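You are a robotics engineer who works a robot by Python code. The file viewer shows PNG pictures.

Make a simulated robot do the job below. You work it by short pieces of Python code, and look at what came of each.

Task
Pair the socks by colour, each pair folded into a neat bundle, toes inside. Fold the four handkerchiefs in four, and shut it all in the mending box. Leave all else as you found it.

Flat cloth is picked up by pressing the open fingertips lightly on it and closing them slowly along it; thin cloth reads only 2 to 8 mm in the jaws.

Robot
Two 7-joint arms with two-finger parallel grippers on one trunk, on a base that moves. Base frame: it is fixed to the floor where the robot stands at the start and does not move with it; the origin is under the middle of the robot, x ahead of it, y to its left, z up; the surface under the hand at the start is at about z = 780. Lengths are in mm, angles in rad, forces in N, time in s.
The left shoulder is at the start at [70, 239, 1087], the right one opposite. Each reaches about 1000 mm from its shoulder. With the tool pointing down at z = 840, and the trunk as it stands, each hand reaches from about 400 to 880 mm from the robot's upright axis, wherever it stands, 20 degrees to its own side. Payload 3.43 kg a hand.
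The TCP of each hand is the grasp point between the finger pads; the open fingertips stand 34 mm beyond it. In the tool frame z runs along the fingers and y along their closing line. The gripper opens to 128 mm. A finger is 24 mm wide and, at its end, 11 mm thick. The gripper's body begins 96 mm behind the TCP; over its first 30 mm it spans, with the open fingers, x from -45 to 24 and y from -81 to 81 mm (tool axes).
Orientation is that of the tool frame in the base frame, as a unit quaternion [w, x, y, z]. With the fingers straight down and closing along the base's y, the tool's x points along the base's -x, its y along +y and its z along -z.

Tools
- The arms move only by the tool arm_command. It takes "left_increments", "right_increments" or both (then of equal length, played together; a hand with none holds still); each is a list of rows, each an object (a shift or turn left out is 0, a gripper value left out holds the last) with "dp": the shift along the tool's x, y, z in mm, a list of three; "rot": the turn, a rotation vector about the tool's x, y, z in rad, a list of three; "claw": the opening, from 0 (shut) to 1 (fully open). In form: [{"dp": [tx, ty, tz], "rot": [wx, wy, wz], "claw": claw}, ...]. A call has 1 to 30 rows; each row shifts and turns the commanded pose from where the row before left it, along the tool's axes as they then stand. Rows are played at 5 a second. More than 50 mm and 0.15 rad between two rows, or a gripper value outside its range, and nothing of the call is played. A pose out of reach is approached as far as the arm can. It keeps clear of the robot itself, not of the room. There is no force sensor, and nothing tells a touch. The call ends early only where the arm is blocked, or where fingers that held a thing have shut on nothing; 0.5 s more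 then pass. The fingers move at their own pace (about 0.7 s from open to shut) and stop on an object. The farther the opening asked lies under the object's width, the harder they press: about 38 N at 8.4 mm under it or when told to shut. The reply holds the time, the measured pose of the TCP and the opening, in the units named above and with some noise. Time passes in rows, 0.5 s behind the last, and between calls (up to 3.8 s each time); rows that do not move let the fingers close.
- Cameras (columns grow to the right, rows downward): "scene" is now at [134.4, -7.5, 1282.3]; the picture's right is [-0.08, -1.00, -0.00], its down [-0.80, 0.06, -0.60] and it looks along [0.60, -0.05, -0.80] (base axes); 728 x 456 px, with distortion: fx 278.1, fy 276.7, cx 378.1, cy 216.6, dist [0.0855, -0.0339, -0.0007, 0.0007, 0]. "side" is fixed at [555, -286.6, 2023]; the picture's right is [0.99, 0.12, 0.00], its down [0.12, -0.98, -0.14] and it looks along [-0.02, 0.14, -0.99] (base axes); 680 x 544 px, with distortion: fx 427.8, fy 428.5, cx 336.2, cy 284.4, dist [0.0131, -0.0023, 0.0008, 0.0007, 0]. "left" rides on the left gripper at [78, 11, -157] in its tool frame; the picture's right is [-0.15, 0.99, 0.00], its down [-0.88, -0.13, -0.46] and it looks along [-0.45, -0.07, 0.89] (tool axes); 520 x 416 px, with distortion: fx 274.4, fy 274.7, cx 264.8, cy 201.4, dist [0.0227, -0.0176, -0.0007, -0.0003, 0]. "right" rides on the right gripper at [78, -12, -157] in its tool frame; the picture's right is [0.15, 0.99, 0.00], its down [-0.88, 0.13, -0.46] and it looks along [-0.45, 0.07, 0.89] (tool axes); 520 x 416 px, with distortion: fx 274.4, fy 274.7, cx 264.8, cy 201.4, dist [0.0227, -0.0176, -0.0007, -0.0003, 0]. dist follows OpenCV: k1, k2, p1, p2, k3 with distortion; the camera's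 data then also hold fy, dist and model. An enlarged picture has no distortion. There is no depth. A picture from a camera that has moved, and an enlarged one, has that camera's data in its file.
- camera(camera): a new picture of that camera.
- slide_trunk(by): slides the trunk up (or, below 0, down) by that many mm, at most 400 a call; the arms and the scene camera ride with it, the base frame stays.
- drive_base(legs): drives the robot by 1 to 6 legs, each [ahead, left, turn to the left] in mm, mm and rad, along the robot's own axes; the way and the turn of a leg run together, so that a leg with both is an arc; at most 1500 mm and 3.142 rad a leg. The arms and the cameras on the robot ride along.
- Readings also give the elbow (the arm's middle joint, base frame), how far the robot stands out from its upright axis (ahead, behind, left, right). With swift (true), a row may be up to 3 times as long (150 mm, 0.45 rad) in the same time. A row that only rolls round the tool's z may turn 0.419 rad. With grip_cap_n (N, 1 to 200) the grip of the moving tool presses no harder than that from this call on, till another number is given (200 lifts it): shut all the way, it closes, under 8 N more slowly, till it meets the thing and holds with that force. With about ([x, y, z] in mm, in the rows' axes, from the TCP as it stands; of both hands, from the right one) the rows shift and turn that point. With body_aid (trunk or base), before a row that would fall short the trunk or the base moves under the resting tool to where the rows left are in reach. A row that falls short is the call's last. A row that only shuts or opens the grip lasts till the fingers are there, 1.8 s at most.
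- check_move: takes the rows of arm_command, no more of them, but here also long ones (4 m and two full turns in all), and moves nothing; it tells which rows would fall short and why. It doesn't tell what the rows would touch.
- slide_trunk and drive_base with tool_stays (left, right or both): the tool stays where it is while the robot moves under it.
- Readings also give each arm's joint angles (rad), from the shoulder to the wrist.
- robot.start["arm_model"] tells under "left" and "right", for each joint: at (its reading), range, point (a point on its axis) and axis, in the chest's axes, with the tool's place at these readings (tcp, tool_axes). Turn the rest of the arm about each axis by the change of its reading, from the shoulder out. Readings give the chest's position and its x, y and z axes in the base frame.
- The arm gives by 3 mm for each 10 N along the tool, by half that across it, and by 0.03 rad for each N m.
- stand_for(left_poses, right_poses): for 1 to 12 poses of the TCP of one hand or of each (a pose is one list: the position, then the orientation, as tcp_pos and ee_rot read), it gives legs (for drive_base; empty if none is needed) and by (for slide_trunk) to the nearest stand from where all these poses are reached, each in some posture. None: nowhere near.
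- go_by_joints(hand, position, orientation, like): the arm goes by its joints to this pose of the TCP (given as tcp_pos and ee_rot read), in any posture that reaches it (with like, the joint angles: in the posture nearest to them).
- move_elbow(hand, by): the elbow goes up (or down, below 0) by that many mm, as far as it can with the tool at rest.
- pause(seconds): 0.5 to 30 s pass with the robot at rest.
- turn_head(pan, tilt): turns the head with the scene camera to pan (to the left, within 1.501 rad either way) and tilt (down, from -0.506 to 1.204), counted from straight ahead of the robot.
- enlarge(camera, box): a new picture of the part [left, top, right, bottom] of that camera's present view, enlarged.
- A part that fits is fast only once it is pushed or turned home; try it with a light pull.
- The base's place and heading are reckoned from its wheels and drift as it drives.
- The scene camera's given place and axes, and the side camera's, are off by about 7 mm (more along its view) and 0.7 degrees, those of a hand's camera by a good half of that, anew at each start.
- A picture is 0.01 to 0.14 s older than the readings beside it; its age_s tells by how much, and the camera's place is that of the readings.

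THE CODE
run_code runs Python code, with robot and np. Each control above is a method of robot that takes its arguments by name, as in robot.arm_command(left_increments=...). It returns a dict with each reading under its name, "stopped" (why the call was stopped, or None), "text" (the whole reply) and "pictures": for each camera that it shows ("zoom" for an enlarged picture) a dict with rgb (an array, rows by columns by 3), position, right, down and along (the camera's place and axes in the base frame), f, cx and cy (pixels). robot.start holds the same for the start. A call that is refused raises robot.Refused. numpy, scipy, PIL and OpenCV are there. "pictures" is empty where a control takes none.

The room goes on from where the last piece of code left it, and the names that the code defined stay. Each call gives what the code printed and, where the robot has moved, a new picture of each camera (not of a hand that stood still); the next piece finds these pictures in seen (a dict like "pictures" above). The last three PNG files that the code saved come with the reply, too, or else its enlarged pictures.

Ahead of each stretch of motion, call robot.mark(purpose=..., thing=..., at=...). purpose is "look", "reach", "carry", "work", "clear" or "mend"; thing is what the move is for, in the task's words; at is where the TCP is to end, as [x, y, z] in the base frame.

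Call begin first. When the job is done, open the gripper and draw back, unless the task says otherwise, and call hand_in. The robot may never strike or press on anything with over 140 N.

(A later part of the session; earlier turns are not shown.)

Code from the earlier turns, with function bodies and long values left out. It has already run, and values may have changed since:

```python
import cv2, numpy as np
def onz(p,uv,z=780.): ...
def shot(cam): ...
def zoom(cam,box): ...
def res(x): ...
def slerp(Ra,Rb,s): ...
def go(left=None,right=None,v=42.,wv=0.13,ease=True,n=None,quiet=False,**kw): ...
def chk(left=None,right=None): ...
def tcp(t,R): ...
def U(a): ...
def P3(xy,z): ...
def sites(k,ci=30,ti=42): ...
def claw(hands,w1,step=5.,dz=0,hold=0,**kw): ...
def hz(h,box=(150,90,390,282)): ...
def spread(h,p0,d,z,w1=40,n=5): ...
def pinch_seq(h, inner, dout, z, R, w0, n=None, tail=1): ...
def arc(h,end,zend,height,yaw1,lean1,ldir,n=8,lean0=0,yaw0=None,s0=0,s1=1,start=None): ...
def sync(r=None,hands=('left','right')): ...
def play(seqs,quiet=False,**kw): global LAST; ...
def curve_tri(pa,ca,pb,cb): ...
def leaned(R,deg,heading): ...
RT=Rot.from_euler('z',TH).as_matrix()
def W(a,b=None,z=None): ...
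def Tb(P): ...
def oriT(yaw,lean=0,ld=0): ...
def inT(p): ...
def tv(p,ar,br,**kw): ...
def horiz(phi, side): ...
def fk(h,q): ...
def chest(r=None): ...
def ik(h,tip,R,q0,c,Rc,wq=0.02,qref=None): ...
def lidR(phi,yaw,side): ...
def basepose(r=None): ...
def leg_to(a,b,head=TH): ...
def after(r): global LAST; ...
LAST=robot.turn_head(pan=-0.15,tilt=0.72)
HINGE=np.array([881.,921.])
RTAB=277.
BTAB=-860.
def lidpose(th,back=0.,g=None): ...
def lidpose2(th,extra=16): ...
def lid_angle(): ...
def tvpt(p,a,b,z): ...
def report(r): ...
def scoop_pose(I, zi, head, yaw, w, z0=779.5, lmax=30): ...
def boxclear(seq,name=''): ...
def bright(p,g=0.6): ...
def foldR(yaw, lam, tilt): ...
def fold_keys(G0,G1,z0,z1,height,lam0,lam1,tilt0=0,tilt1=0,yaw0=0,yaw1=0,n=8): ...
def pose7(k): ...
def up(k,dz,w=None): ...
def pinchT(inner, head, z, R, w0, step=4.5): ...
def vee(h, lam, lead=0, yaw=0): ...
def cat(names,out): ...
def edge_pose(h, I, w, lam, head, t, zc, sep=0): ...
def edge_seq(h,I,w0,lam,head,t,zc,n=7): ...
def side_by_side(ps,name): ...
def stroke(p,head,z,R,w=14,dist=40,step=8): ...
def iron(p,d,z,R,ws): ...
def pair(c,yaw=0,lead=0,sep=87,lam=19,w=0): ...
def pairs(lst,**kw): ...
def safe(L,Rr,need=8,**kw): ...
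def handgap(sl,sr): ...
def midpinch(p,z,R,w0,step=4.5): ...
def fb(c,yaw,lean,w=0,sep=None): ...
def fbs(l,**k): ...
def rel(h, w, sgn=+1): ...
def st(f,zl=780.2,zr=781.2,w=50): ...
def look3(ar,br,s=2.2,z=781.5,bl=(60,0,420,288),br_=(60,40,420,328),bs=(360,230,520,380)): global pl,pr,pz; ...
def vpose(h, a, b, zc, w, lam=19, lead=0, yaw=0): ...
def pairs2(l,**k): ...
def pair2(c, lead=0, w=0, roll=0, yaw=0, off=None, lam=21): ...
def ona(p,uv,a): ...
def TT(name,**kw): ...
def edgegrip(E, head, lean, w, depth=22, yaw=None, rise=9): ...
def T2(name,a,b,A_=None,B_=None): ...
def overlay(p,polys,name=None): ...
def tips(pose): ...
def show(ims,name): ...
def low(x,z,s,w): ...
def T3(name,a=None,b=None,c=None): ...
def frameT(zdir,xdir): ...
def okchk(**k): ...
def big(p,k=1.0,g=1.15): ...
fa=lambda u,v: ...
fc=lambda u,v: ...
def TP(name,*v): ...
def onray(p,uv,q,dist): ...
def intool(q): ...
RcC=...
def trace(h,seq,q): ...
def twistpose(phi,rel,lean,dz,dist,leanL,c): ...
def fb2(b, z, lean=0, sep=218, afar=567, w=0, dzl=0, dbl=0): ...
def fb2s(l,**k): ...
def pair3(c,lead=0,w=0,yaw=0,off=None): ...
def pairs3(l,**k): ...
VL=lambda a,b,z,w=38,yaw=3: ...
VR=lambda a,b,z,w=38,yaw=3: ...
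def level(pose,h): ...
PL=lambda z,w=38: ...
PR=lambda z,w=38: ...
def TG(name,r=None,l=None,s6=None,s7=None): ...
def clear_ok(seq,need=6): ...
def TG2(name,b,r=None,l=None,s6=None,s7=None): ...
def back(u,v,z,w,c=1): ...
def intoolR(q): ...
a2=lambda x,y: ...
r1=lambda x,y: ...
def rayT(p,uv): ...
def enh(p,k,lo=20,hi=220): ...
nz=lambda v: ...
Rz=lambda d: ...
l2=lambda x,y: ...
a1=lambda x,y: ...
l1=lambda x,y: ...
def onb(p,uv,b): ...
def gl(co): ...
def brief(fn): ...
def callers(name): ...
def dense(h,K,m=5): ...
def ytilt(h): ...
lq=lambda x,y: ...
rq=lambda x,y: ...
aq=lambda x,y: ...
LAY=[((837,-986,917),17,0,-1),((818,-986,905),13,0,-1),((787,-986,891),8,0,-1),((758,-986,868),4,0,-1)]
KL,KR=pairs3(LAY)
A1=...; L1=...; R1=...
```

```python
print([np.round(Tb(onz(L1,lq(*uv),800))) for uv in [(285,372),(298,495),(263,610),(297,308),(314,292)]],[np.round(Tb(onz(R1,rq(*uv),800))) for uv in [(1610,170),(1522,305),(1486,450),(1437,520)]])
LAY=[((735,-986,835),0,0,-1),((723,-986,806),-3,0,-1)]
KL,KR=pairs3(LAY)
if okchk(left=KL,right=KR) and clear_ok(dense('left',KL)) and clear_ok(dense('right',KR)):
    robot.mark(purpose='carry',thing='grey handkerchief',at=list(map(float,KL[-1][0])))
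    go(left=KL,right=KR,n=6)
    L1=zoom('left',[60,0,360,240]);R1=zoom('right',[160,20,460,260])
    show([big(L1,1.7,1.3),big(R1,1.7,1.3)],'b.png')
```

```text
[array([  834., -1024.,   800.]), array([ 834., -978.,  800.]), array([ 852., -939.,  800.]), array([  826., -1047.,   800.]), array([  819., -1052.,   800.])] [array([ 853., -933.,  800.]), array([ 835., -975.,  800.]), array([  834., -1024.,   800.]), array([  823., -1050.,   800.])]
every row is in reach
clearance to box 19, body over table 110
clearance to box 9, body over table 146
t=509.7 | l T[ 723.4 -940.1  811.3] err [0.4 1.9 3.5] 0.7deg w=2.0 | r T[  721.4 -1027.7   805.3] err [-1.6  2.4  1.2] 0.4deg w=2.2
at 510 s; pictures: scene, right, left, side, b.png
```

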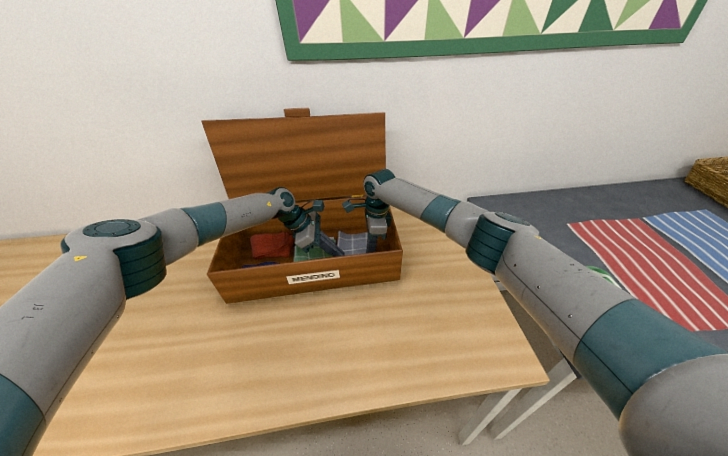

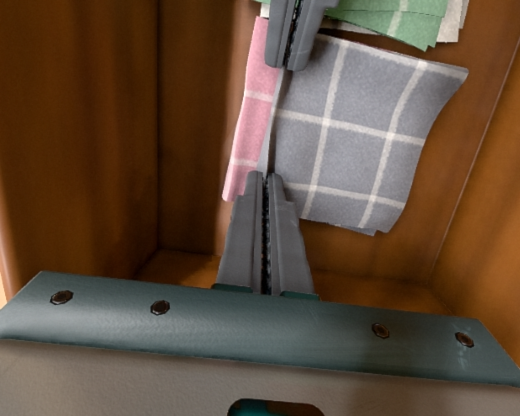

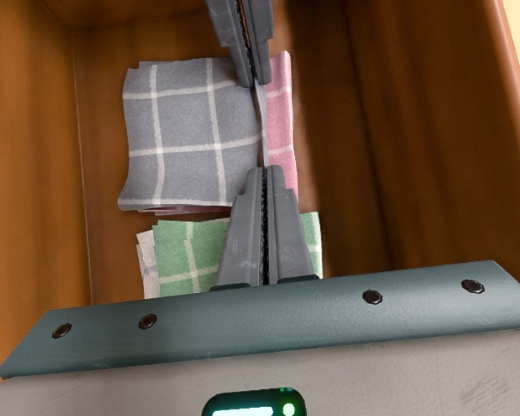

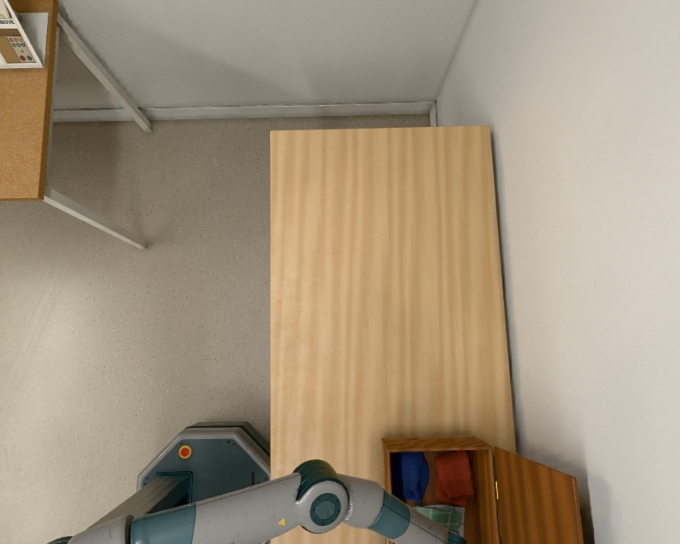

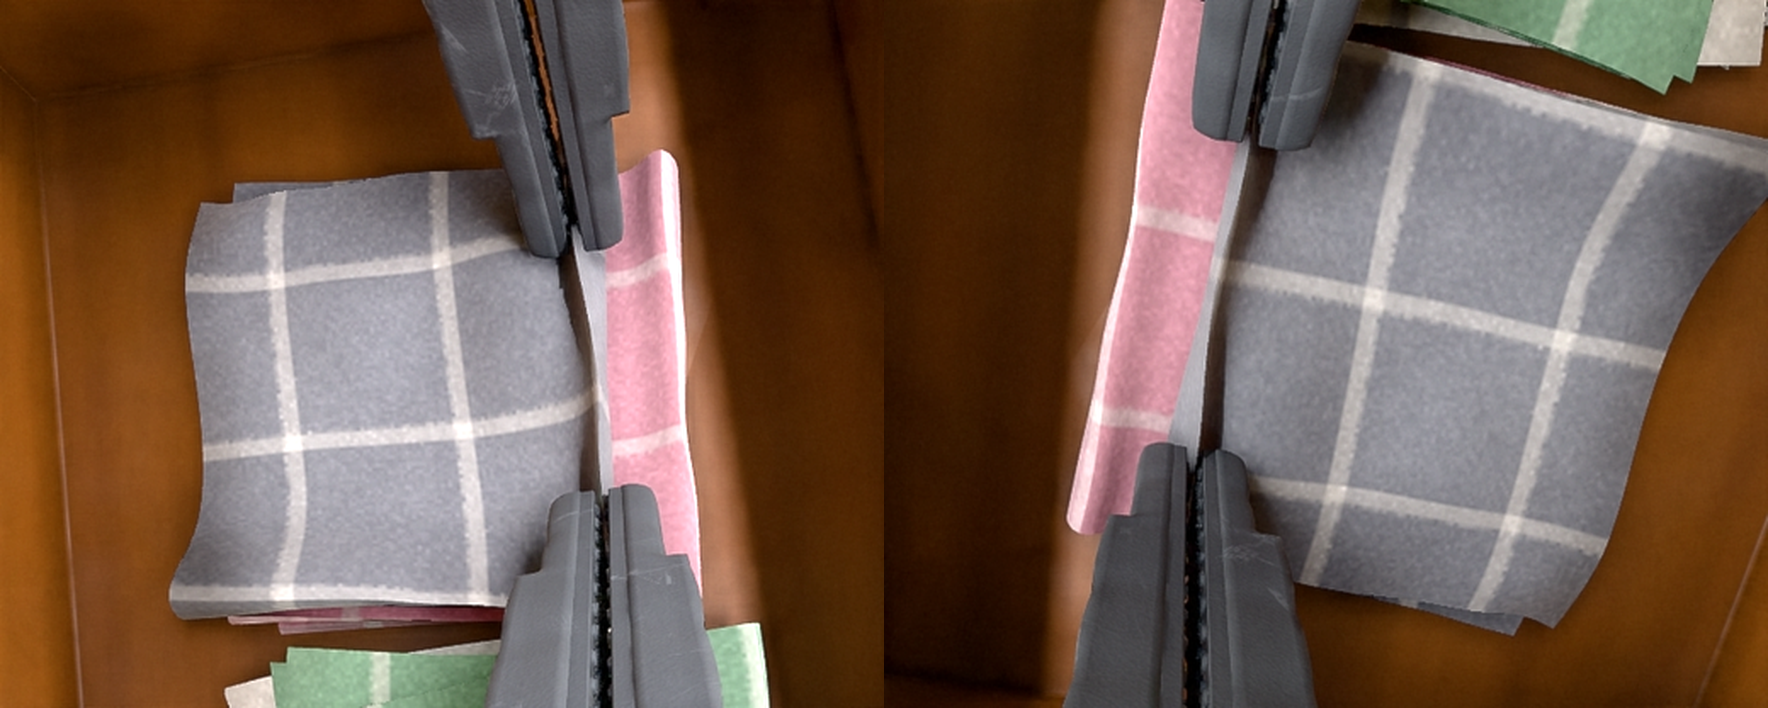

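```python
brief(lidpose);brief(lidpose2)
for th in (104,90,75,60,45,30,15,0):
    for f_ in (lidpose,lidpose2):
        t_,R_,g_=f_(th);Rt=RT.T@R_;wr=Tb(t_)-269*Rt[:,2]
        print(th,f_.__name__,np.round(Tb(t_)),'z',np.round(Rt[:,2],2),'x',np.round(Rt[:,0],2),round(g_,1),'wrist',np.round(wr))
am=robot.start['arm_model']['left'];print(am if len(str(am))<2500 else str(am)[:2500])
print(LAST['chest position'],LAST['robot x, y, heading'],LAST['stands out'],LAST['trunk travel left (down, up)'])
```

```text
lidpose ('th', 'back', 'g', 'phi', 'yaw', 's', 't', 'f', 'm', 'K', 'fw', 'up', 'L', 'c') [('GLOBAL', 'np'), ('ATTR', 'interp + NULL|self'), ('FAST', 'th'), ('CONST', '(0, 30, 60, 90, 110)'), ('CONST', '(30, 33, 40, 53, 60)'), ('STORE_', 'phi'), ('GLOBAL', 'np'), ('ATTR', 'interp + NULL|self'), ('FAST', 'th'), ('CONST', '(0, 30, 90, 110)'), ('CONST', '(36, 34, 22, 20)'), ('STORE_', 'yaw'), ('GLOBAL', 'np'), ('ATTR', 'interp + NULL|self'), ('FAST', 'th'), ('CONST', '(0, 6, 25, 70, 100)'), ('CONST', '(19, 19, 34, 40, 46)'), ('STORE_', 's, g'), ('POP_JU', 'to L1'), ('GLOBAL', 'np'), ('ATTR', 'interp + NULL|self'), ('FAST', 'th'), ('CONST', '(0, 60, 80, 100)'), ('CONST', '(32, 32, 38, 45)'), ('STORE_', 'g'), ('GLOBAL', 'np'), ('ATTR', 'radians + NULL|self'), ('FAST', 'th'), ('STORE_', 't'), ('GLOBAL', 'np'), ('ATTR', 'radians + NULL|self'), ('FAST', 'phi'), ('STORE_', 'f'), ('GLOBAL', 'max + NULL'), ('FAST_F', 't, f'), ('STORE_', 'm'), ('GLOBAL', 'HINGE'), ('GLOBAL', 'RTAB'), ('GLOBAL', 'np'), ('ATTR', 'array + NULL|self'), ('GLOBAL', 'np'), ('ATTR', 'cos + NULL|self'), ('FAST', 't'), ('GLOBAL', 'np'), ('ATTR', 'sin + NULL|self'), ('FAST', 't'), ('OP', '*'), ('OP', '+'), ('STORE_', 'K'), ('GLOBAL', 'np'), ('ATTR', 'array + NULL|self'), ('GLOBAL', 'np'), ('ATTR', 'cos + NULL|self'),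 ('FAST', 'f'), ('GLOBAL', 'np'), ('ATTR', 'sin + NULL|self'), ('FAST', 'f'), ('STORE_', 'fw'), ('GLOBAL', 'np'), ('ATTR', 'array + NULL|self'), ('GLOBAL', 'np'), ('ATTR', 'sin + NULL|self'), ('FAST', 'f'), ('GLOBAL', 'np'), ('ATTR', 'cos + NULL|self'), ('FAST', 'f'), ('STORE_', 'up'), ('FAST_F', 'K, s'), ('GLOBAL', 'np'), ('ATTR', 'array + NULL|self'), ('GLOBAL', 'np'), ('ATTR', 'cos + NULL|self'), ('FAST', 'm'), ('GLOBAL', 'np'), ('ATTR', 'sin + NULL|self'), ('FAST', 'm'), ('OP', '*'), ('OP', '+'), ('CONST', '12'), ('GLOBAL', 'np'), ('ATTR', 'sin + NULL|self'), ('GLOBAL', 'np'), ('ATTR', 'radians + NULL|self'), ('FAST', 'yaw'), ('OP', '*'), ('FAST', 'fw'), ('OP', '*'), ('OP', '-'), ('FAST_F', 'back, up'), ('OP', '*'), ('OP', '-'), ('STORE_', 'L'), ('FAST_F', 'L, up'), ('FAST', 'g'), ('OP', '*'), ('CONST', '2'), ('OP', '/'), ('OP', '+'), ('STORE_', 'c'), ('GLOBAL', 'W + NULL'), ('FAST', 'c'), ('CONST', '0'), ('GLOBAL', 'BTAB'), ('GLOBAL', 'np'), ('ATTR', 'interp + NULL|self'), ('FAST', 'th'), ('CONST', '0'), ('CONST', '25'), ('CONST', '4'), ('CONST', '13'), ('OP', '+'), ('FAST', 'c'), ('CONST', '1'), ('GLOBAL', 'lidR + NULL'), ('FAST_F', 'phi, yaw'), ('CONST', '1'), ('FAST', 'g')]
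lidpose2 ('th', 'extra', 't', 'R', 'g') [('GLOBAL', 'lidpose + NULL'), ('FAST', 'th'), ('STORE_', 't, R'), ('STORE_', 'g'), ('GLOBAL', 'lidpose + NULL'), ('FAST_F', 'th, extra'), ('FAST_F', 'g, extra'), ('OP', '+'), ('CONST', "('back', 'g')")]
104 lidpose [ 954. -847. 1161.] z [ 0.5  0.3 -0.8] x [-0.2  0.9  0.3] 45.0 wrist [ 820. -942. 1374.]
104 lidpose2 [ 947. -847. 1156.] z [ 0.5  0.3 -0.8] x [-0.2  0.9  0.3] 61.0 wrist [ 813. -942. 1370.]
90 lidpose [ 895. -847. 1170.] z [ 0.6  0.4 -0.7] x [-0.2  0.9  0.3] 41.5 wrist [ 745. -948. 1369.]
90 lidpose2 [ 888. -847. 1165.] z [ 0.6  0.4 -0.7] x [-0.2  0.9  0.3] 57.5 wrist [ 738. -948. 1364.]
75 lidpose [ 830. -847. 1165.] z [ 0.6  0.4 -0.7] x [-0.3  0.9  0.3] 36.5 wrist [ 662. -961. 1342.]
75 lidpose2 [ 824. -847. 1160.] z [ 0.6  0.4 -0.7] x [-0.3  0.9  0.3] 52.5 wrist [ 656. -961. 1337.]
60 lidpose [ 768. -847. 1143.] z [ 0.7  0.5 -0.6] x [-0.4  0.9  0.3] 32.0 wrist [ 586. -973. 1296.]
60 lidpose2 [ 763. -847. 1137.] z [ 0.7  0.5 -0.6] x [-0.4  0.9  0.3] 48.0 wrist [ 581. -973. 1290.]
45 lidpose [ 716. -847. 1107.] z [ 0.7  0.5 -0.5] x [-0.4  0.9  0.3] 32.0 wrist [ 530. -986. 1245.]
45 lidpose2 [ 711. -847. 1101.] z [ 0.7  0.5 -0.5] x [-0.4  0.9  0.3] 48.0 wrist [ 525. -986. 1238.]
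30 lidpose [ 673. -847. 1058.] z [ 0.7  0.6 -0.5] x [-0.5  0.8  0.3] 32.0 wrist [ 486. -997. 1179.]
30 lidpose2 [ 669. -847. 1051.] z [ 0.7  0.6 -0.5] x [-0.5  0.8  0.3] 48.0 wrist [ 482. -997. 1172.]
15 lidpose [ 638. -851.  996.] z [ 0.7  0.6 -0.4] x [-0.5  0.8  0.3] 32.0 wrist [  450. -1005.  1111.]
15 lidpose2 [ 634. -851.  989.] z [ 0.7  0.6 -0.4] x [-0.5  0.8  0.3] 48.0 wrist [  446. -1005.  1105.]
0 lidpose [ 622. -856.  929.] z [ 0.7  0.6 -0.4] x [-0.5  0.8  0.3] 32.0 wrist [  434. -1014.  1038.]
0 lidpose2 [ 618. -856.  922.] z [ 0.7  0.6 -0.4] x [-0.5  0.8  0.3] 48.0 wrist [  430. -1014.  1031.]
{'at': [1.75057, 0.57264, -1.56521, 1.80554, -1.4022, 1.63398, -1.90223], 'range': [[-1.15192, 2.96706], [-0.40143, 2.56563], [-2.56563, 2.56563], [0.03491, 2.51327], [-2.86234, 2.86234], [-2.00713, 2.00713], [-3.00197, 3.00197]], 'point': [[65.4, 164.1, 0.5], [65.4, 240.3, 0.5], [171.6, 310.0, 20.2], [436.7, 445.1, 69.6], [502.0, 354.3, 82.4], [576.4, 138.4, 97.7], [576.8, 138.3, 42.7]], 'axis': [[0.0, -1.0, 0.0008], [-0.183, 0.0008, 0.9831], [-0.8262, -0.542, -0.1533], [0.1859, -0.0054, -0.9826], [-0.325, 0.9434, -0.0667], [0.9453, 0.3261, 0.0063], [-0.0071, 0.0013, 1.0]], 'slides': [False, False, False, False, False, False, False], 'tcp': [578.0, 138.1, -138.3], 'tool_axes': [[-1.0, -0.0008, -0.0071], [-0.0008, 1.0, -0.0013], [0.0071, -0.0013, -1.0]]}
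[129.9, -943.7, 1292.2] [123.1, -943.6, 0.137] [810.0, 300.0, 400.0, 370.0] [-773.0, 167.0]
at 510 s; pictures: none, as the robot has not moved
```

```python
print(HINGE,RTAB,BTAB);brief(lidR)
def lidL(th,back=0.0,g=None,yawf=None,phif=None,da=2.0,bt=-863.0):
    phi=np.interp(th,(0,30,60,90,110),(30,33,40,50,55)) if phif is None else phif(th)
    yaw=np.interp(th,(0,110),(0,0)) if yawf is None else yawf(th)
    s=np.interp(th,(0,6,25,70,100),(19,19,34,40,46))
    if g is None: g=np.interp(th,(0,60,80,100),(32,32,39,48))
    t=np.radians(th);f=np.radians(phi);m=max(t,f);yw=np.radians(yaw)
    K=np.array(HINGE)+[da,0]+RTAB*np.array([-np.cos(t),np.sin(t)])
    fw=np.array([np.cos(f),-np.sin(f)]);up=np.array([np.sin(f),np.cos(f)])
    L=K+s*np.array([np.cos(m),-np.sin(m)])-12*abs(np.sin(yw))*fw-back*up
    c=L+up*g/2
    zT=np.array([fw[0]*np.cos(yw),np.sin(yw),fw[1]*np.cos(yw)]);yT=np.array([up[0],0,up[1]])
    xT=np.cross(yT,zT)
    if xT[1]>0: yT=-yT;xT=-xT
    return (W(c[0],bt+np.interp(th,(0,25),(4,13))*np.sin(yw)/np.sin(np.radians(34)),c[1]),RT@np.c_[xT,yT,zT],g)
# consistency with the arc that opened the lid
for th in (0,15,45,90,104):
    a_=lidpose(th);b_=lidL(th,yawf=lambda t:np.interp(t,(0,30,90,110),(36,34,22,20)),phif=lambda t:np.interp(t,(0,30,60,90,110),(30,33,40,53,60)),da=0,bt=-860,g=a_[2])
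    print(th,np.round(Tb(a_[0])-Tb(b_[0]),1),np.round(a_[1][:,2]-b_[1][:,2],3))
cC=np.array(LAST['chest position']);print(np.round(RcC,2),LAST['chest axes'])
for nm_,yf in (('yaw0',lambda t:0),('yaw-20',lambda t:-20),('yaw+15',lambda t:15)):
    print(nm_);q_=np.array(LAST['left_joint angles'])
    trace('left',[(W(730,-900,1000),vee('left',25,5),30),(W(830,-870,1180),vee('left',15,25),50)]+[lidL(t,yawf=yf) for t in (104,90,75,60,45,30,15,0)],q_)
```

```text
[881. 921.] 277.0 -860.0
lidR ('phi', 'yaw', 'side', 'base') [('GLOBAL', 'RT'), ('ATTR', 'T'), ('GLOBAL', 'horiz + NULL'), ('CONST', '0'), ('FAST', 'side'), ('OP', '@'), ('STORE_', 'base'), ('GLOBAL', 'RT'), ('GLOBAL', 'Rot'), ('ATTR', 'from_euler + NULL|self'), ('CONST', "'y'"), ('FAST', 'phi'), ('CONST', 'True'), ('CONST', "('degrees',)"), ('ATTR', 'as_matrix + NULL|self'), ('OP', '@'), ('GLOBAL', 'Rot'), ('ATTR', 'from_euler + NULL|self'), ('CONST', "'z'"), ('FAST', 'yaw'), ('CONST', 'True'), ('CONST', "('degrees',)"), ('ATTR', 'as_matrix + NULL|self'), ('OP', '@'), ('FAST', 'base'), ('OP', '@')]
0 [-0.  -0.2  0. ] [ 0. -0. -0.]
15 [ 0.  -0.2  0. ] [ 0.  0. -0.]
45 [0. 1. 0.] [0. 0. 0.]
90 [0.  4.3 0. ] [ 0.  0. -0.]
104 [0.  4.8 0. ] [ 0.  0. -0.]
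[[ 1.  -0.1  0. ]
 [ 0.1  1.  -0. ]
 [-0.   0.   1. ]] [[0.9908, 0.1355, -0.0052], [-0.1355, 0.9908, -0.0002], [0.0051, 0.0009, 1.0]]
yaw0
[ 730. -900. 1000.] [ 1.6  0.4 -1.9  1.3 -1.1  1.  -0.9] 0.0 0.000 [ 462. -566. 1315.]
[ 830. -870. 1180.] [ 1.9  0.4 -1.9  1.2 -1.3  1.  -0.8] 0.0 0.000 [ 452. -594. 1421.]
[ 958. -863. 1159.] [ 1.8  0.  -2.   0.5 -1.4  1.  -1. ] 0.0 0.000 [ 481. -744. 1366.]
[ 900. -863. 1168.] [ 1.9  0.2 -2.1  1.1 -1.6  0.9 -0.6] 0.0 0.000 [ 464. -656. 1426.]
[ 835. -863. 1162.] [ 2.   0.3 -2.1  1.5 -1.9  0.9 -0.2] 0.0 0.000 [ 445. -607. 1449.]
[ 774. -863. 1140.] [ 2.   0.4 -2.1  1.8 -2.2  1.1  0.1] 0.0 0.000 [ 439. -577. 1441.]
[ 723. -863. 1104.] [ 1.9  0.4 -2.1  2.  -2.4  1.2  0.3] 0.0 0.000 [ 444. -567. 1416.]
[ 681. -863. 1054.] [ 1.8  0.4 -2.2  2.1 -2.6  1.4  0.5] 0.0 0.000 [ 457. -572. 1373.]
[ 646. -863.  993.] [ 1.7  0.4 -2.2  2.2 -2.8  1.5  0.6] 0.0 0.000 [ 468. -584. 1318.]
[ 630. -863.  925.] [ 1.7  0.1 -2.5  2.1 -2.8  1.5  1. ] 3.6 0.023 [ 486. -681. 1331.]
yaw-20
[ 730. -900. 1000.] [ 1.6  0.4 -1.9  1.3 -1.1  1.  -0.9] 0.0 0.000 [ 462. -566. 1315.]
[ 830. -870. 1180.] [ 1.9  0.4 -1.9  1.2 -1.3  1.  -0.8] 0.0 0.000 [ 452. -594. 1421.]
[ 956. -871. 1163.] [ 1.7  0.2 -1.8  0.6 -1.2  0.9 -1.3] 0.0 0.000 [ 483. -675. 1349.]
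[ 897. -871. 1171.] [ 1.8  0.4 -1.9  1.1 -1.5  0.7 -0.9] 0.0 0.000 [ 458. -584. 1386.]
[ 832. -871. 1165.] [ 1.9  0.5 -1.9  1.5 -1.9  0.7 -0.5] 0.0 0.000 [ 433. -525. 1389.]
[ 771. -871. 1142.] [ 1.8  0.6 -1.8  1.8 -2.3  0.8 -0.2] 0.0 0.000 [ 417. -484. 1356.]
[ 719. -871. 1106.] [ 1.6  0.7 -1.8  2.  -2.5  0.9  0. ] 0.0 0.000 [ 408. -463. 1315.]
[ 677. -871. 1056.] [ 1.5  0.7 -1.8  2.2 -2.8  1.   0.1] 0.0 0.000 [ 400. -454. 1263.]
[ 643. -869.  995.] [ 0.4  0.4 -0.5  2.2 -2.8  1.3 -1. ] 5.2 0.037 [ 245. -565.  935.]
[ 627. -865.  927.] [ 0.1 -0.2  0.1  2.1 -2.8  1.2 -1.9] 5.4 0.040 [ 120. -819.  881.]
yaw+15
[ 730. -900. 1000.] [ 1.6  0.4 -1.9  1.3 -1.1  1.  -0.9] 0.0 0.000 [ 462. -566. 1315.]
[ 830. -870. 1180.] [ 1.9  0.4 -1.9  1.2 -1.3  1.  -0.8] 0.0 0.000 [ 452. -594. 1421.]
[ 956. -857. 1162.] [ 1.7 -0.2 -2.   0.2 -1.6  1.1 -1. ] 5.6 0.013 [ 470. -831. 1336.]
[ 898. -857. 1170.] [ 1.9  0.1 -2.   1.  -1.8  1.2 -0.5] 0.0 0.000 [ 472. -712. 1411.]
[ 833. -857. 1164.] [ 2.   0.2 -2.1  1.4 -2.   1.2 -0.1] 0.0 0.000 [ 459. -663. 1442.]
[ 772. -857. 1142.] [ 2.   0.2 -2.1  1.7 -2.1  1.3  0.2] 0.0 0.000 [ 454. -640. 1445.]
[ 720. -857. 1106.] [ 1.9  0.2 -2.1  1.9 -2.3  1.4  0.4] 0.0 0.000 [ 460. -638. 1429.]
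[ 678. -857. 1056.] [ 1.9  0.2 -2.2  2.  -2.4  1.6  0.6] 0.0 0.000 [ 472. -650. 1392.]
[ 643. -859.  994.] [ 1.7  0.2 -2.3  2.1 -2.5  1.7  0.7] 0.0 0.000 [ 484. -670. 1340.]
[ 628. -861.  927.] [ 1.6  0.1 -2.3  2.  -2.6  1.7  0.8] 0.0 0.000 [ 488. -691. 1279.]
at 510 s; pictures: none, as the robot has not moved
```

```python
REL=[((712,-986,808),-7,22,-1),((698,-986,810),-12,22,-1),((697,-986,845),-11,22,-1)]
KL,KR=pairs3(REL)
if okchk(left=KL,right=KR) and clear_ok(dense('left',KL)) and clear_ok(dense('right',KR)):
    robot.mark(purpose='clear',thing='grey handkerchief',at=list(map(float,KL[-1][0])))
    go(left=KL[:1],right=KR[:1],n=3)
    go(left=KL[1:],right=KR[1:],n=6)
    L1=zoom('left',[20,0,360,270]);R1=zoom('right',[160,0,500,270]);A1=zoom('scene',[260,95,340,145])
    show([big(L1,1.7,1.3),big(R1,1.7,1.3)],'b.png');show([big(A1,1.5)],'a.png')
```

```text
every row is in reach
clearance to box 10, body over table 108
clearance to box 7, body over table 134
t=510.9 | l T[ 712.7 -939.8  813. ] err [0.7 2.1 3.2] 0.5deg w=22.0 | r T[  711.2 -1027.6   806.9] err [-0.9  2.4  0.8] 0.4deg w=22.3 
t=513.7 | l T[ 697.3 -940.3  850.2] err [0.3 1.6 3.3] 0.4deg w=22.0 | r T[  695.  -1028.4   844.2] err [-2.   1.6  1.1] 0.6deg w=22.3
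at 514 s; pictures: scene, right, left, side, b.png, a.png
```

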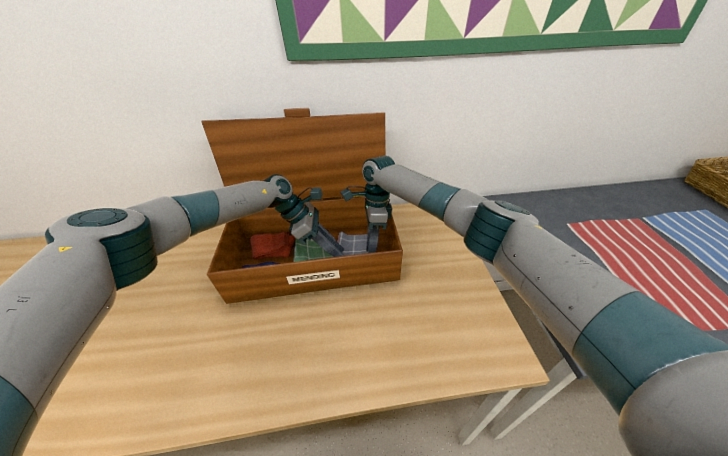

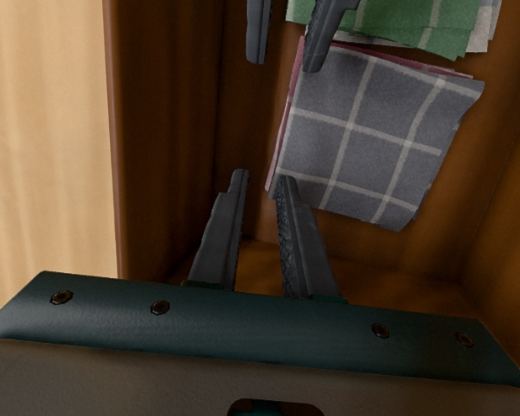

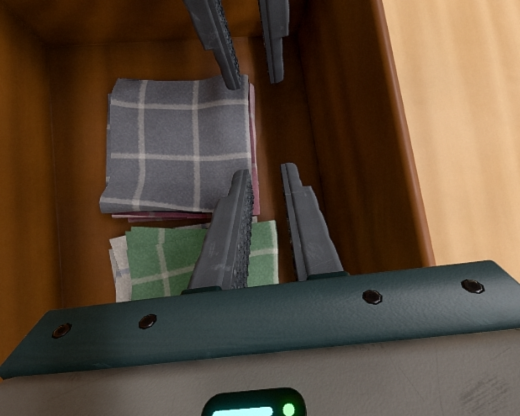

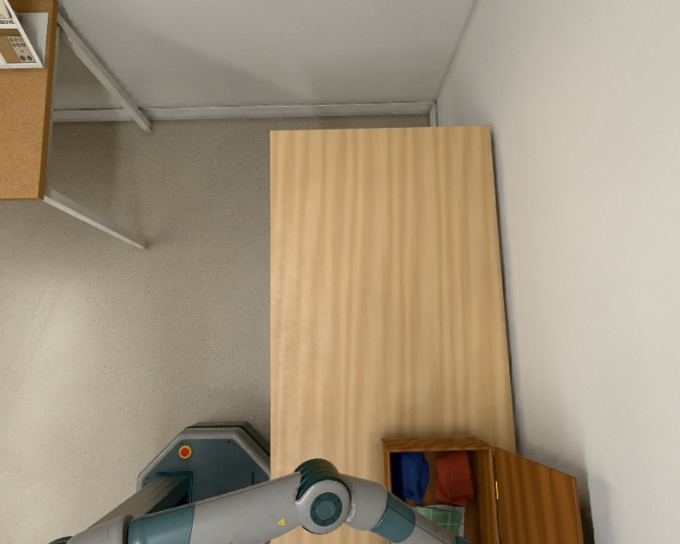

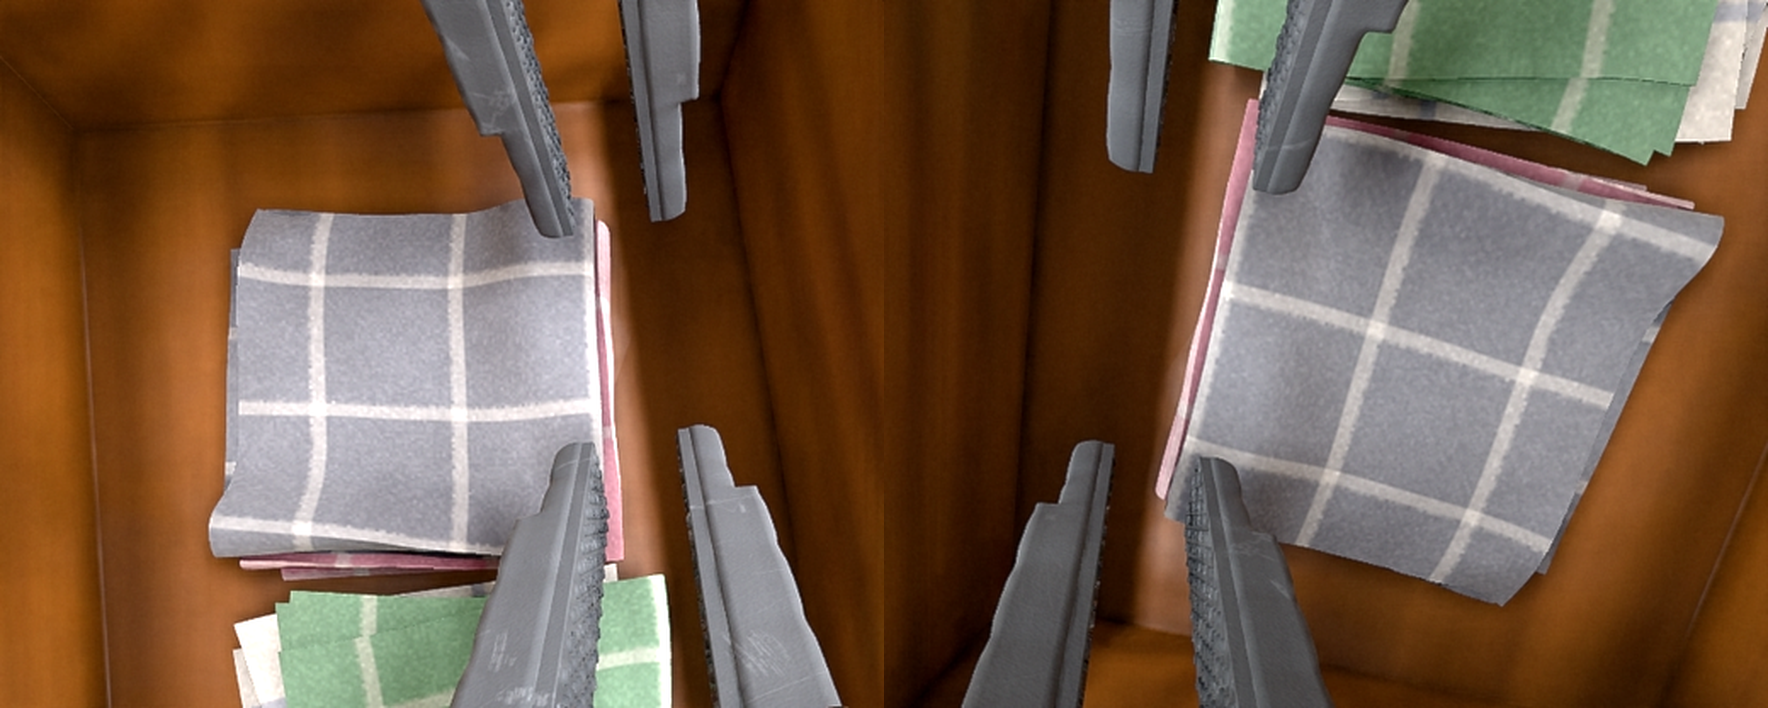

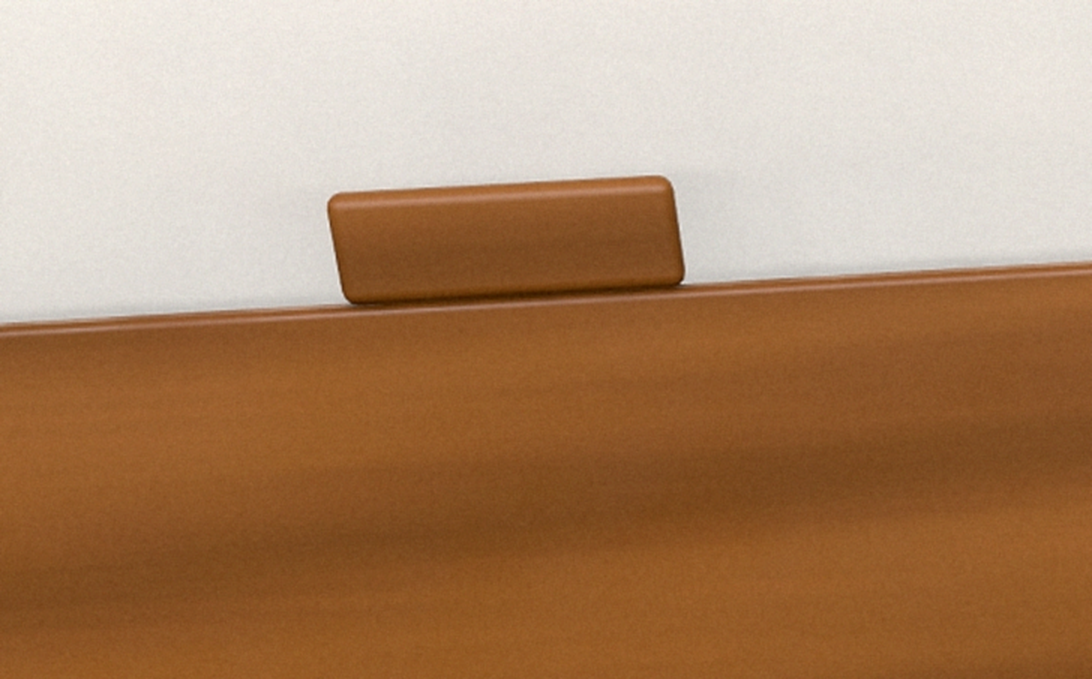

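```python
def ona(p,uv,a):
    o,d=rayT(p,uv);oT=Tb(o);dT=Tb(o+d)-oT;return oT+dT*(a-oT[0])/dT[0]
for a_ in (950,958): print([np.round(ona(A1,(x/1.5,y/1.5),a_),1) for x,y in [(331,207),(669,189),(345,303),(684,285)]])
YF=lambda t:np.interp(t,(0,30,60,90,110),(25,16,5,-6,-10))
PF=lambda t:np.interp(t,(0,30,60,90,110),(32,35,41,50,55))
def lidL2(th,extra=0,back=0,ds=0):
    g=lidL(th,yawf=YF,phif=PF)[2]
    t,R,g=lidL(th,back=extra+back,g=g+extra,yawf=YF,phif=PF,bt=BT)
    return (t-ds*R[:,2],R,g)
BT=-863.
P104=lidL2(104,16);upv=P104[1][:,1]*np.sign(P104[1][2,1])
PRE=(P104[0]-62*P104[1][:,2]+5*upv,P104[1],P104[2]+4)
print(np.round(Tb(P104[0])),np.round(Tb(PRE[0])),PRE[2],np.round(RT.T@PRE[1],2))
KL=[(W(703,-930,945),vee('left',32,-4,-1),26),(W(755,-900,1075),vee('left',24,12,0),44),(W(835,-872,1180),slerp(vee('left',24,12,0),PRE[1],0.7),60),PRE]
KR=[(W(700,-1033,942),vee('right',7,-5,-1),24),(W(660,-1110,1000),vee('right',9,-2,6),30),(W(570,-1210,1000),oriT(-65,9,90),36),(W(505,-1255,975),oriT(-45,6,90),40)]
ok=okchk(left=KL,right=KR);cl=clear_ok(dense('left',KL));cr=clear_ok(dense('right',KR));handgap(dense('left',KL),dense('right',KR))
ARC=[P104]+[lidL2(t,e) for t,e in ((96,10),(88,4),(75,0),(60,0),(45,0),(30,0),(15,0),(6,0),(0,0))]
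print(okchk(left=KL+ARC))
_=trace('left',KL+ARC,np.array(LAST['left_joint angles']))
```

```text
[array([ 950. , -825.6, 1195. ]), array([ 950. , -893.9, 1195. ]), array([ 950. , -824.2, 1175. ]), array([ 950. , -893.8, 1174.8])]
[array([ 958. , -824.2, 1192.1]), array([ 958. , -893.2, 1192. ]), array([ 958. , -822.8, 1171.8]), array([ 958. , -893.1, 1171.6])]
[ 951. -867. 1156.] [ 918. -857. 1208.] 68.0 [[-0.1 -0.8  0.6]
 [-1.   0.  -0.1]
 [ 0.1 -0.6 -0.8]]
every row is in reach
clearance to box 45, body over table 166
clearance to box 45, body over table 193
hand gap 31
every row is in reach
True
[ 703. -930.  945.] [ 1.5  0.4 -1.8  1.2 -1.   1.  -1. ] 0.0 0.000 [ 466. -581. 1255.]
[ 755. -900. 1075.] [ 1.8  0.4 -1.8  1.3 -1.2  1.  -0.8] 0.0 0.000 [ 457. -563. 1356.]
[ 835. -872. 1180.] [ 1.9  0.4 -1.9  1.2 -1.4  1.  -0.8] 0.0 0.000 [ 450. -590. 1423.]
[ 918. -857. 1208.] [ 1.9  0.2 -1.9  0.9 -1.4  1.  -0.9] 0.0 0.000 [ 467. -647. 1412.]
[ 951. -867. 1156.] [ 1.8  0.1 -1.9  0.7 -1.4  0.9 -1.1] 0.0 0.000 [ 482. -690. 1366.]
[ 920. -866. 1164.] [ 1.8  0.2 -2.   1.  -1.5  0.9 -0.8] 0.0 0.000 [ 471. -648. 1396.]
[ 889. -865. 1168.] [ 1.9  0.3 -2.   1.2 -1.7  0.9 -0.6] 0.0 0.000 [ 460. -622. 1419.]
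[ 835. -863. 1162.] [ 2.   0.3 -2.1  1.5 -1.9  1.  -0.2] 0.0 0.000 [ 447. -601. 1440.]
[ 774. -861. 1140.] [ 2.   0.3 -2.1  1.8 -2.2  1.2  0.1] 0.0 0.000 [ 445. -597. 1443.]
[ 721. -859. 1105.] [ 1.9  0.3 -2.1  1.9 -2.3  1.4  0.4] 0.0 0.000 [ 454. -617. 1432.]
[ 678. -857. 1055.] [ 1.9  0.2 -2.2  2.  -2.4  1.6  0.6] 0.0 0.000 [ 472. -653. 1397.]
[ 643. -857.  994.] [ 1.7  0.1 -2.2  2.  -2.4  1.7  0.7] 0.0 0.000 [ 485. -692. 1343.]
[ 628. -859.  956.] [ 1.6  0.1 -2.3  2.  -2.4  1.8  0.8] 0.0 0.000 [ 489. -714. 1306.]
[ 626. -860.  927.] [ 1.6  0.  -2.3  1.9 -2.4  1.8  0.8] 0.0 0.000 [ 488. -728. 1279.]
at 514 s; pictures: scene, side
```

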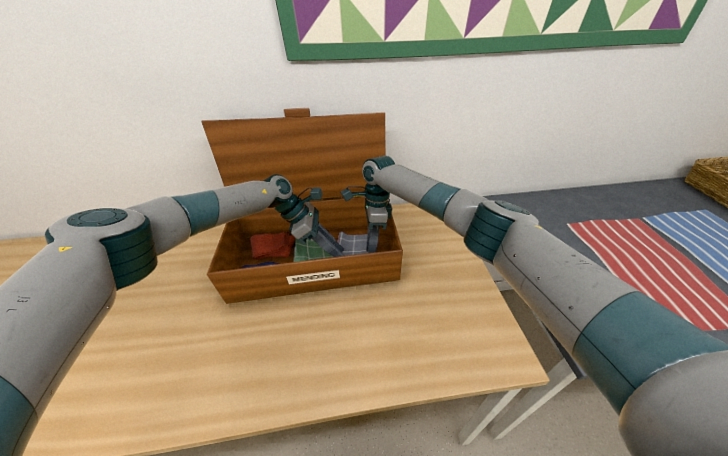

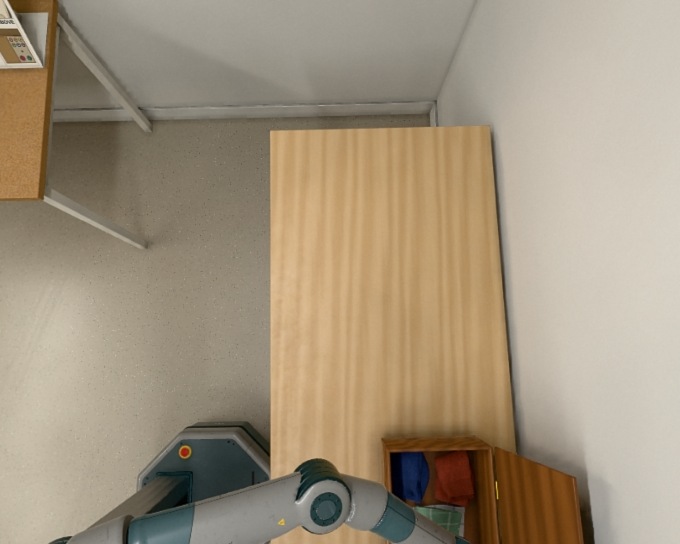

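```python
BT=-860.
P104=lidL2(104,16);upv=P104[1][:,1]*np.sign(P104[1][2,1])
PRE=(P104[0]-68*P104[1][:,2]+6*upv,P104[1],72)
KL[-1]=PRE
if okchk(left=KL,right=KR) and clear_ok(dense('left',KL)) and clear_ok(dense('right',KR)):
    robot.mark(purpose='reach',thing='mending box lid',at=list(map(float,PRE[0])))
    go(left=KL,right=KR,n=17)
    L1=zoom('left',[140,40,400,250]);A1=zoom('scene',[250,70,350,145]);A2=zoom('scene',[215,200,405,285]);D1=zoom('side',[380,430,510,544])
    show([big(L1,1.6,1.2),big(A1,1.2)],'b.png');show([big(A2,1.6),big(D1,1.1)],'a.png')
```

```text
every row is in reach
clearance to box 45, body over table 166
clearance to box 45, body over table 193
t=518.5 | l T[ 913.3 -851.5 1219. ] err [-2.2  1.7  5.3] 0.4deg w=71.0 | r T[  503.7 -1253.3   975.2] err [-1.3  1.7  0.2] 0.4deg w=39.2
at 519 s; pictures: scene, right, left, side, b.png, a.png
```

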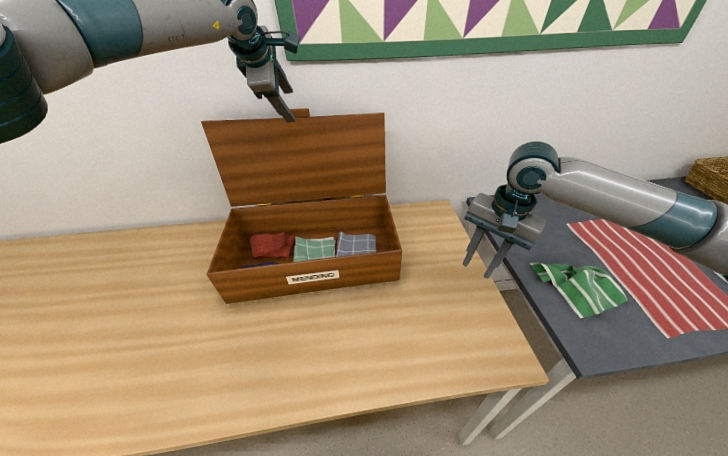

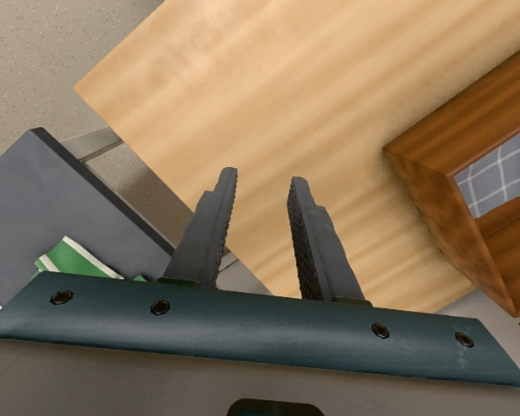

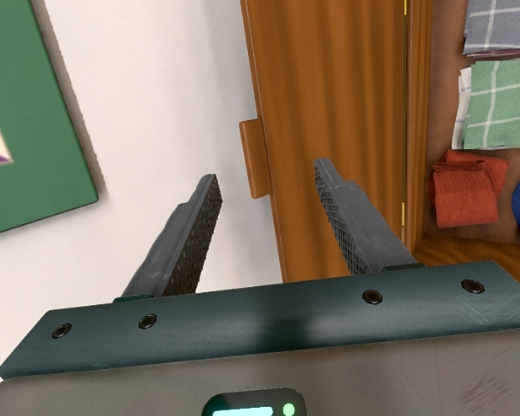

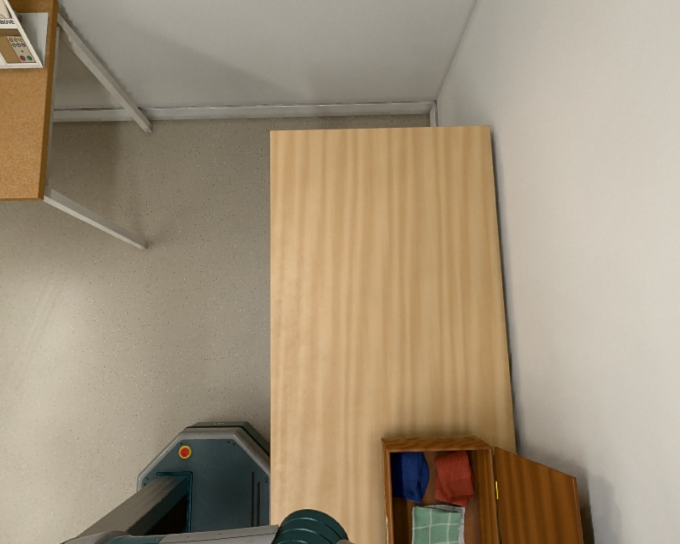

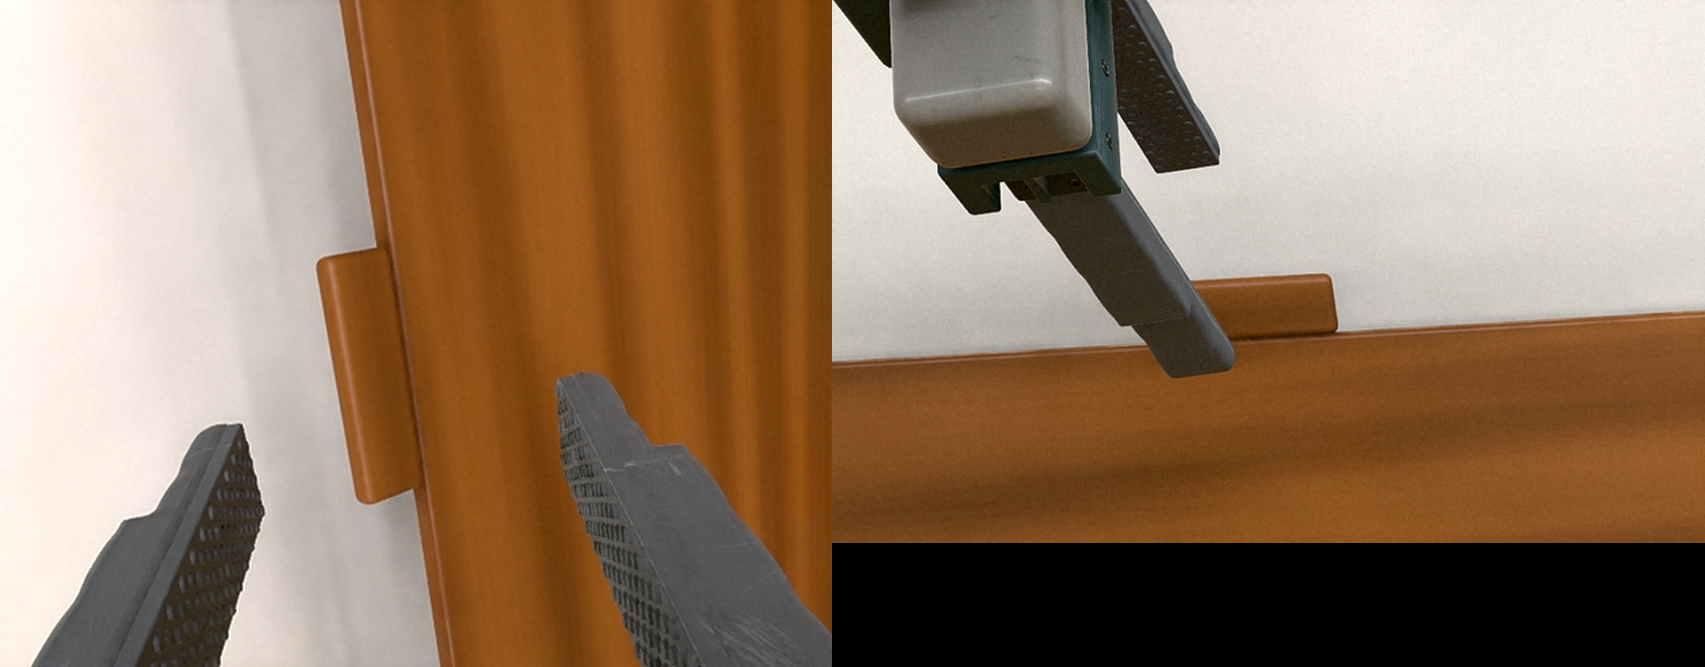

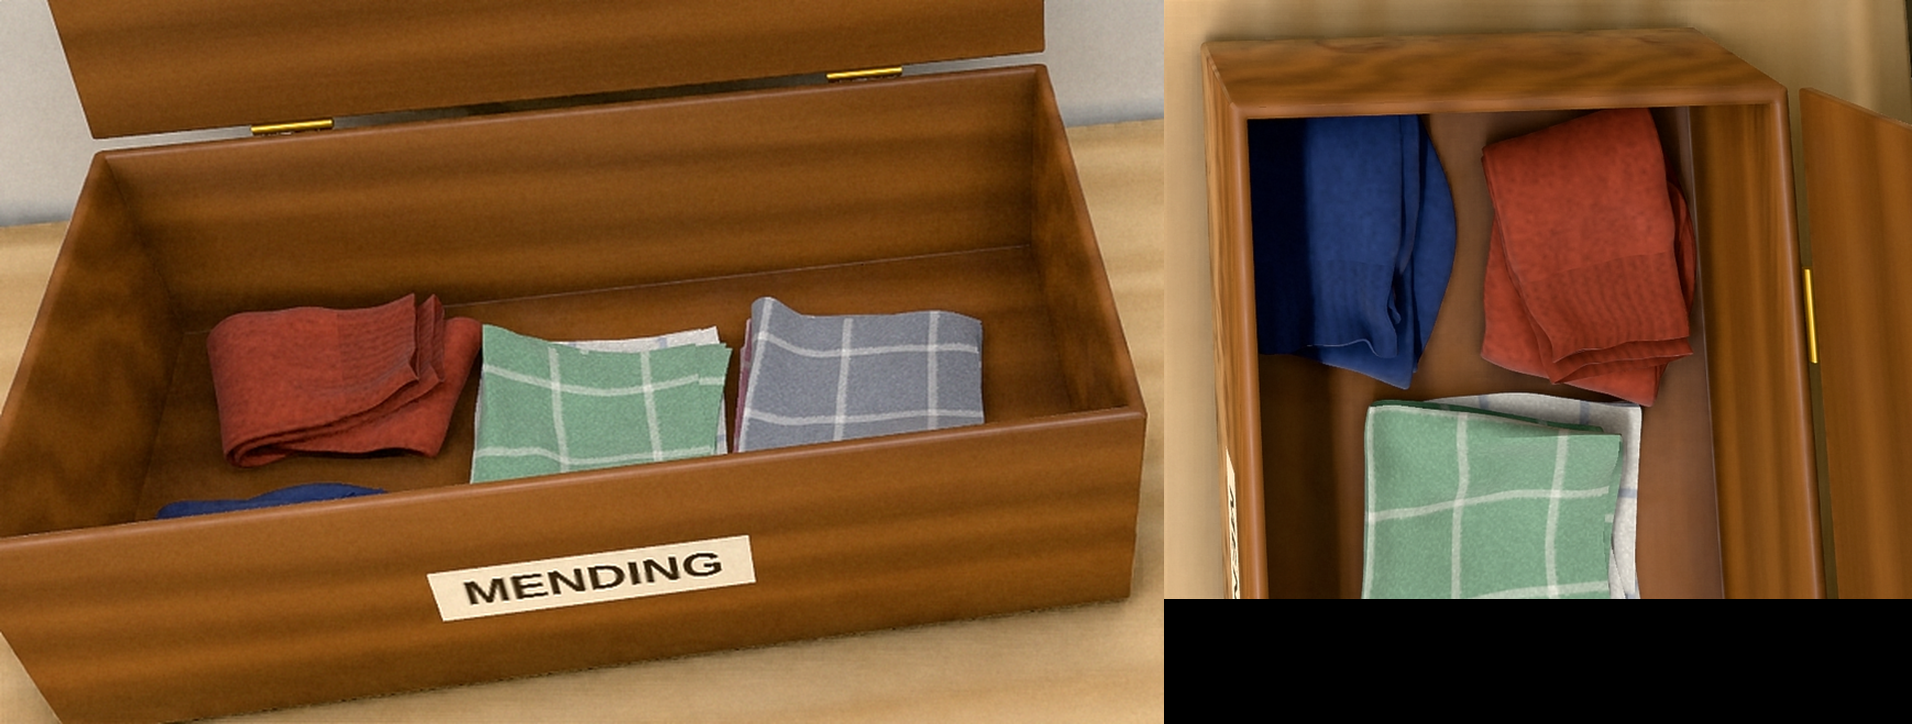

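```python
t1=TP('tab top front right',(L1,(333/1.6,256/1.6)),(A1,((1331-832)/1.2,281/1.2)))
t2=TP('tab base right',(L1,(387/1.6,249/1.6)),(A1,((1337-832)/1.2,331/1.2)))
S=shot('scene');Lc=shot('left');Sd=shot('side')
q1=TP('quilt corner',(Lc,(99,201)),(S,(288,61)))
print('wall at floor',np.round(Tb(onz(Sd,(437,127),0))))
print('back top edge',[np.round(onb(L1,(x/1.6,y/1.6),b_),1) for x,y,b_ in [(317,264,t1[1]),(357,497,t1[1]+69),(372,503,t1[1]+69),(418,487,t1[1]+69)]])
print('hinge',TP('hinge R',(Lc,(405,12)),(A2,(827/1.6,77/1.6))),TP('hinge L',(Lc,(403,203)),(A2,(333/1.6,124/1.6))),TP('hinge L2',(Lc,(404,227)),(A2,(251/1.6,131/1.6)),(D1,((1808-1164)/1.1,270/1.1))))
for th in (102,104,105,106): print(th,np.round(np.array(HINGE)+[2,0]+RTAB*np.array([-np.cos(np.radians(th)),np.sin(np.radians(th))]),1))
```

```text
tab top front right [ 944.9 -894.8 1196.6] [0.2, 0.2]
tab base right [ 941.7 -894.3 1178.4] [0.2, 0.2]
quilt corner [ 987.6 -859.3 1304.9] [0.1, 0.1]
wall at floor [1036.  717.    0.]
back top edge [array([ 924. , -894.8, 1224.9]), array([ 958.1, -825.8, 1188.8]), array([ 949.4, -825.8, 1192.1]), array([ 944.7, -825.8, 1176.1])]
hinge R [ 888.2 -991.1  921.8] [2.2, 2.2]
hinge L [ 887.4 -730.1  920.2] [0.0, 0.0]
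hinge L2 [ 882.8 -690.8  924.3] [1.6, 0.3, 1.5]
hinge [ 888.2 -991.1  921.8] [ 887.4 -730.1  920.2] [ 882.8 -690.8  924.3]
102 [ 940.6 1191.9]
104 [ 950.  1189.8]
105 [ 954.7 1188.6]
106 [ 959.4 1187.3]
at 519 s; pictures: none, as the robot has not moved
```

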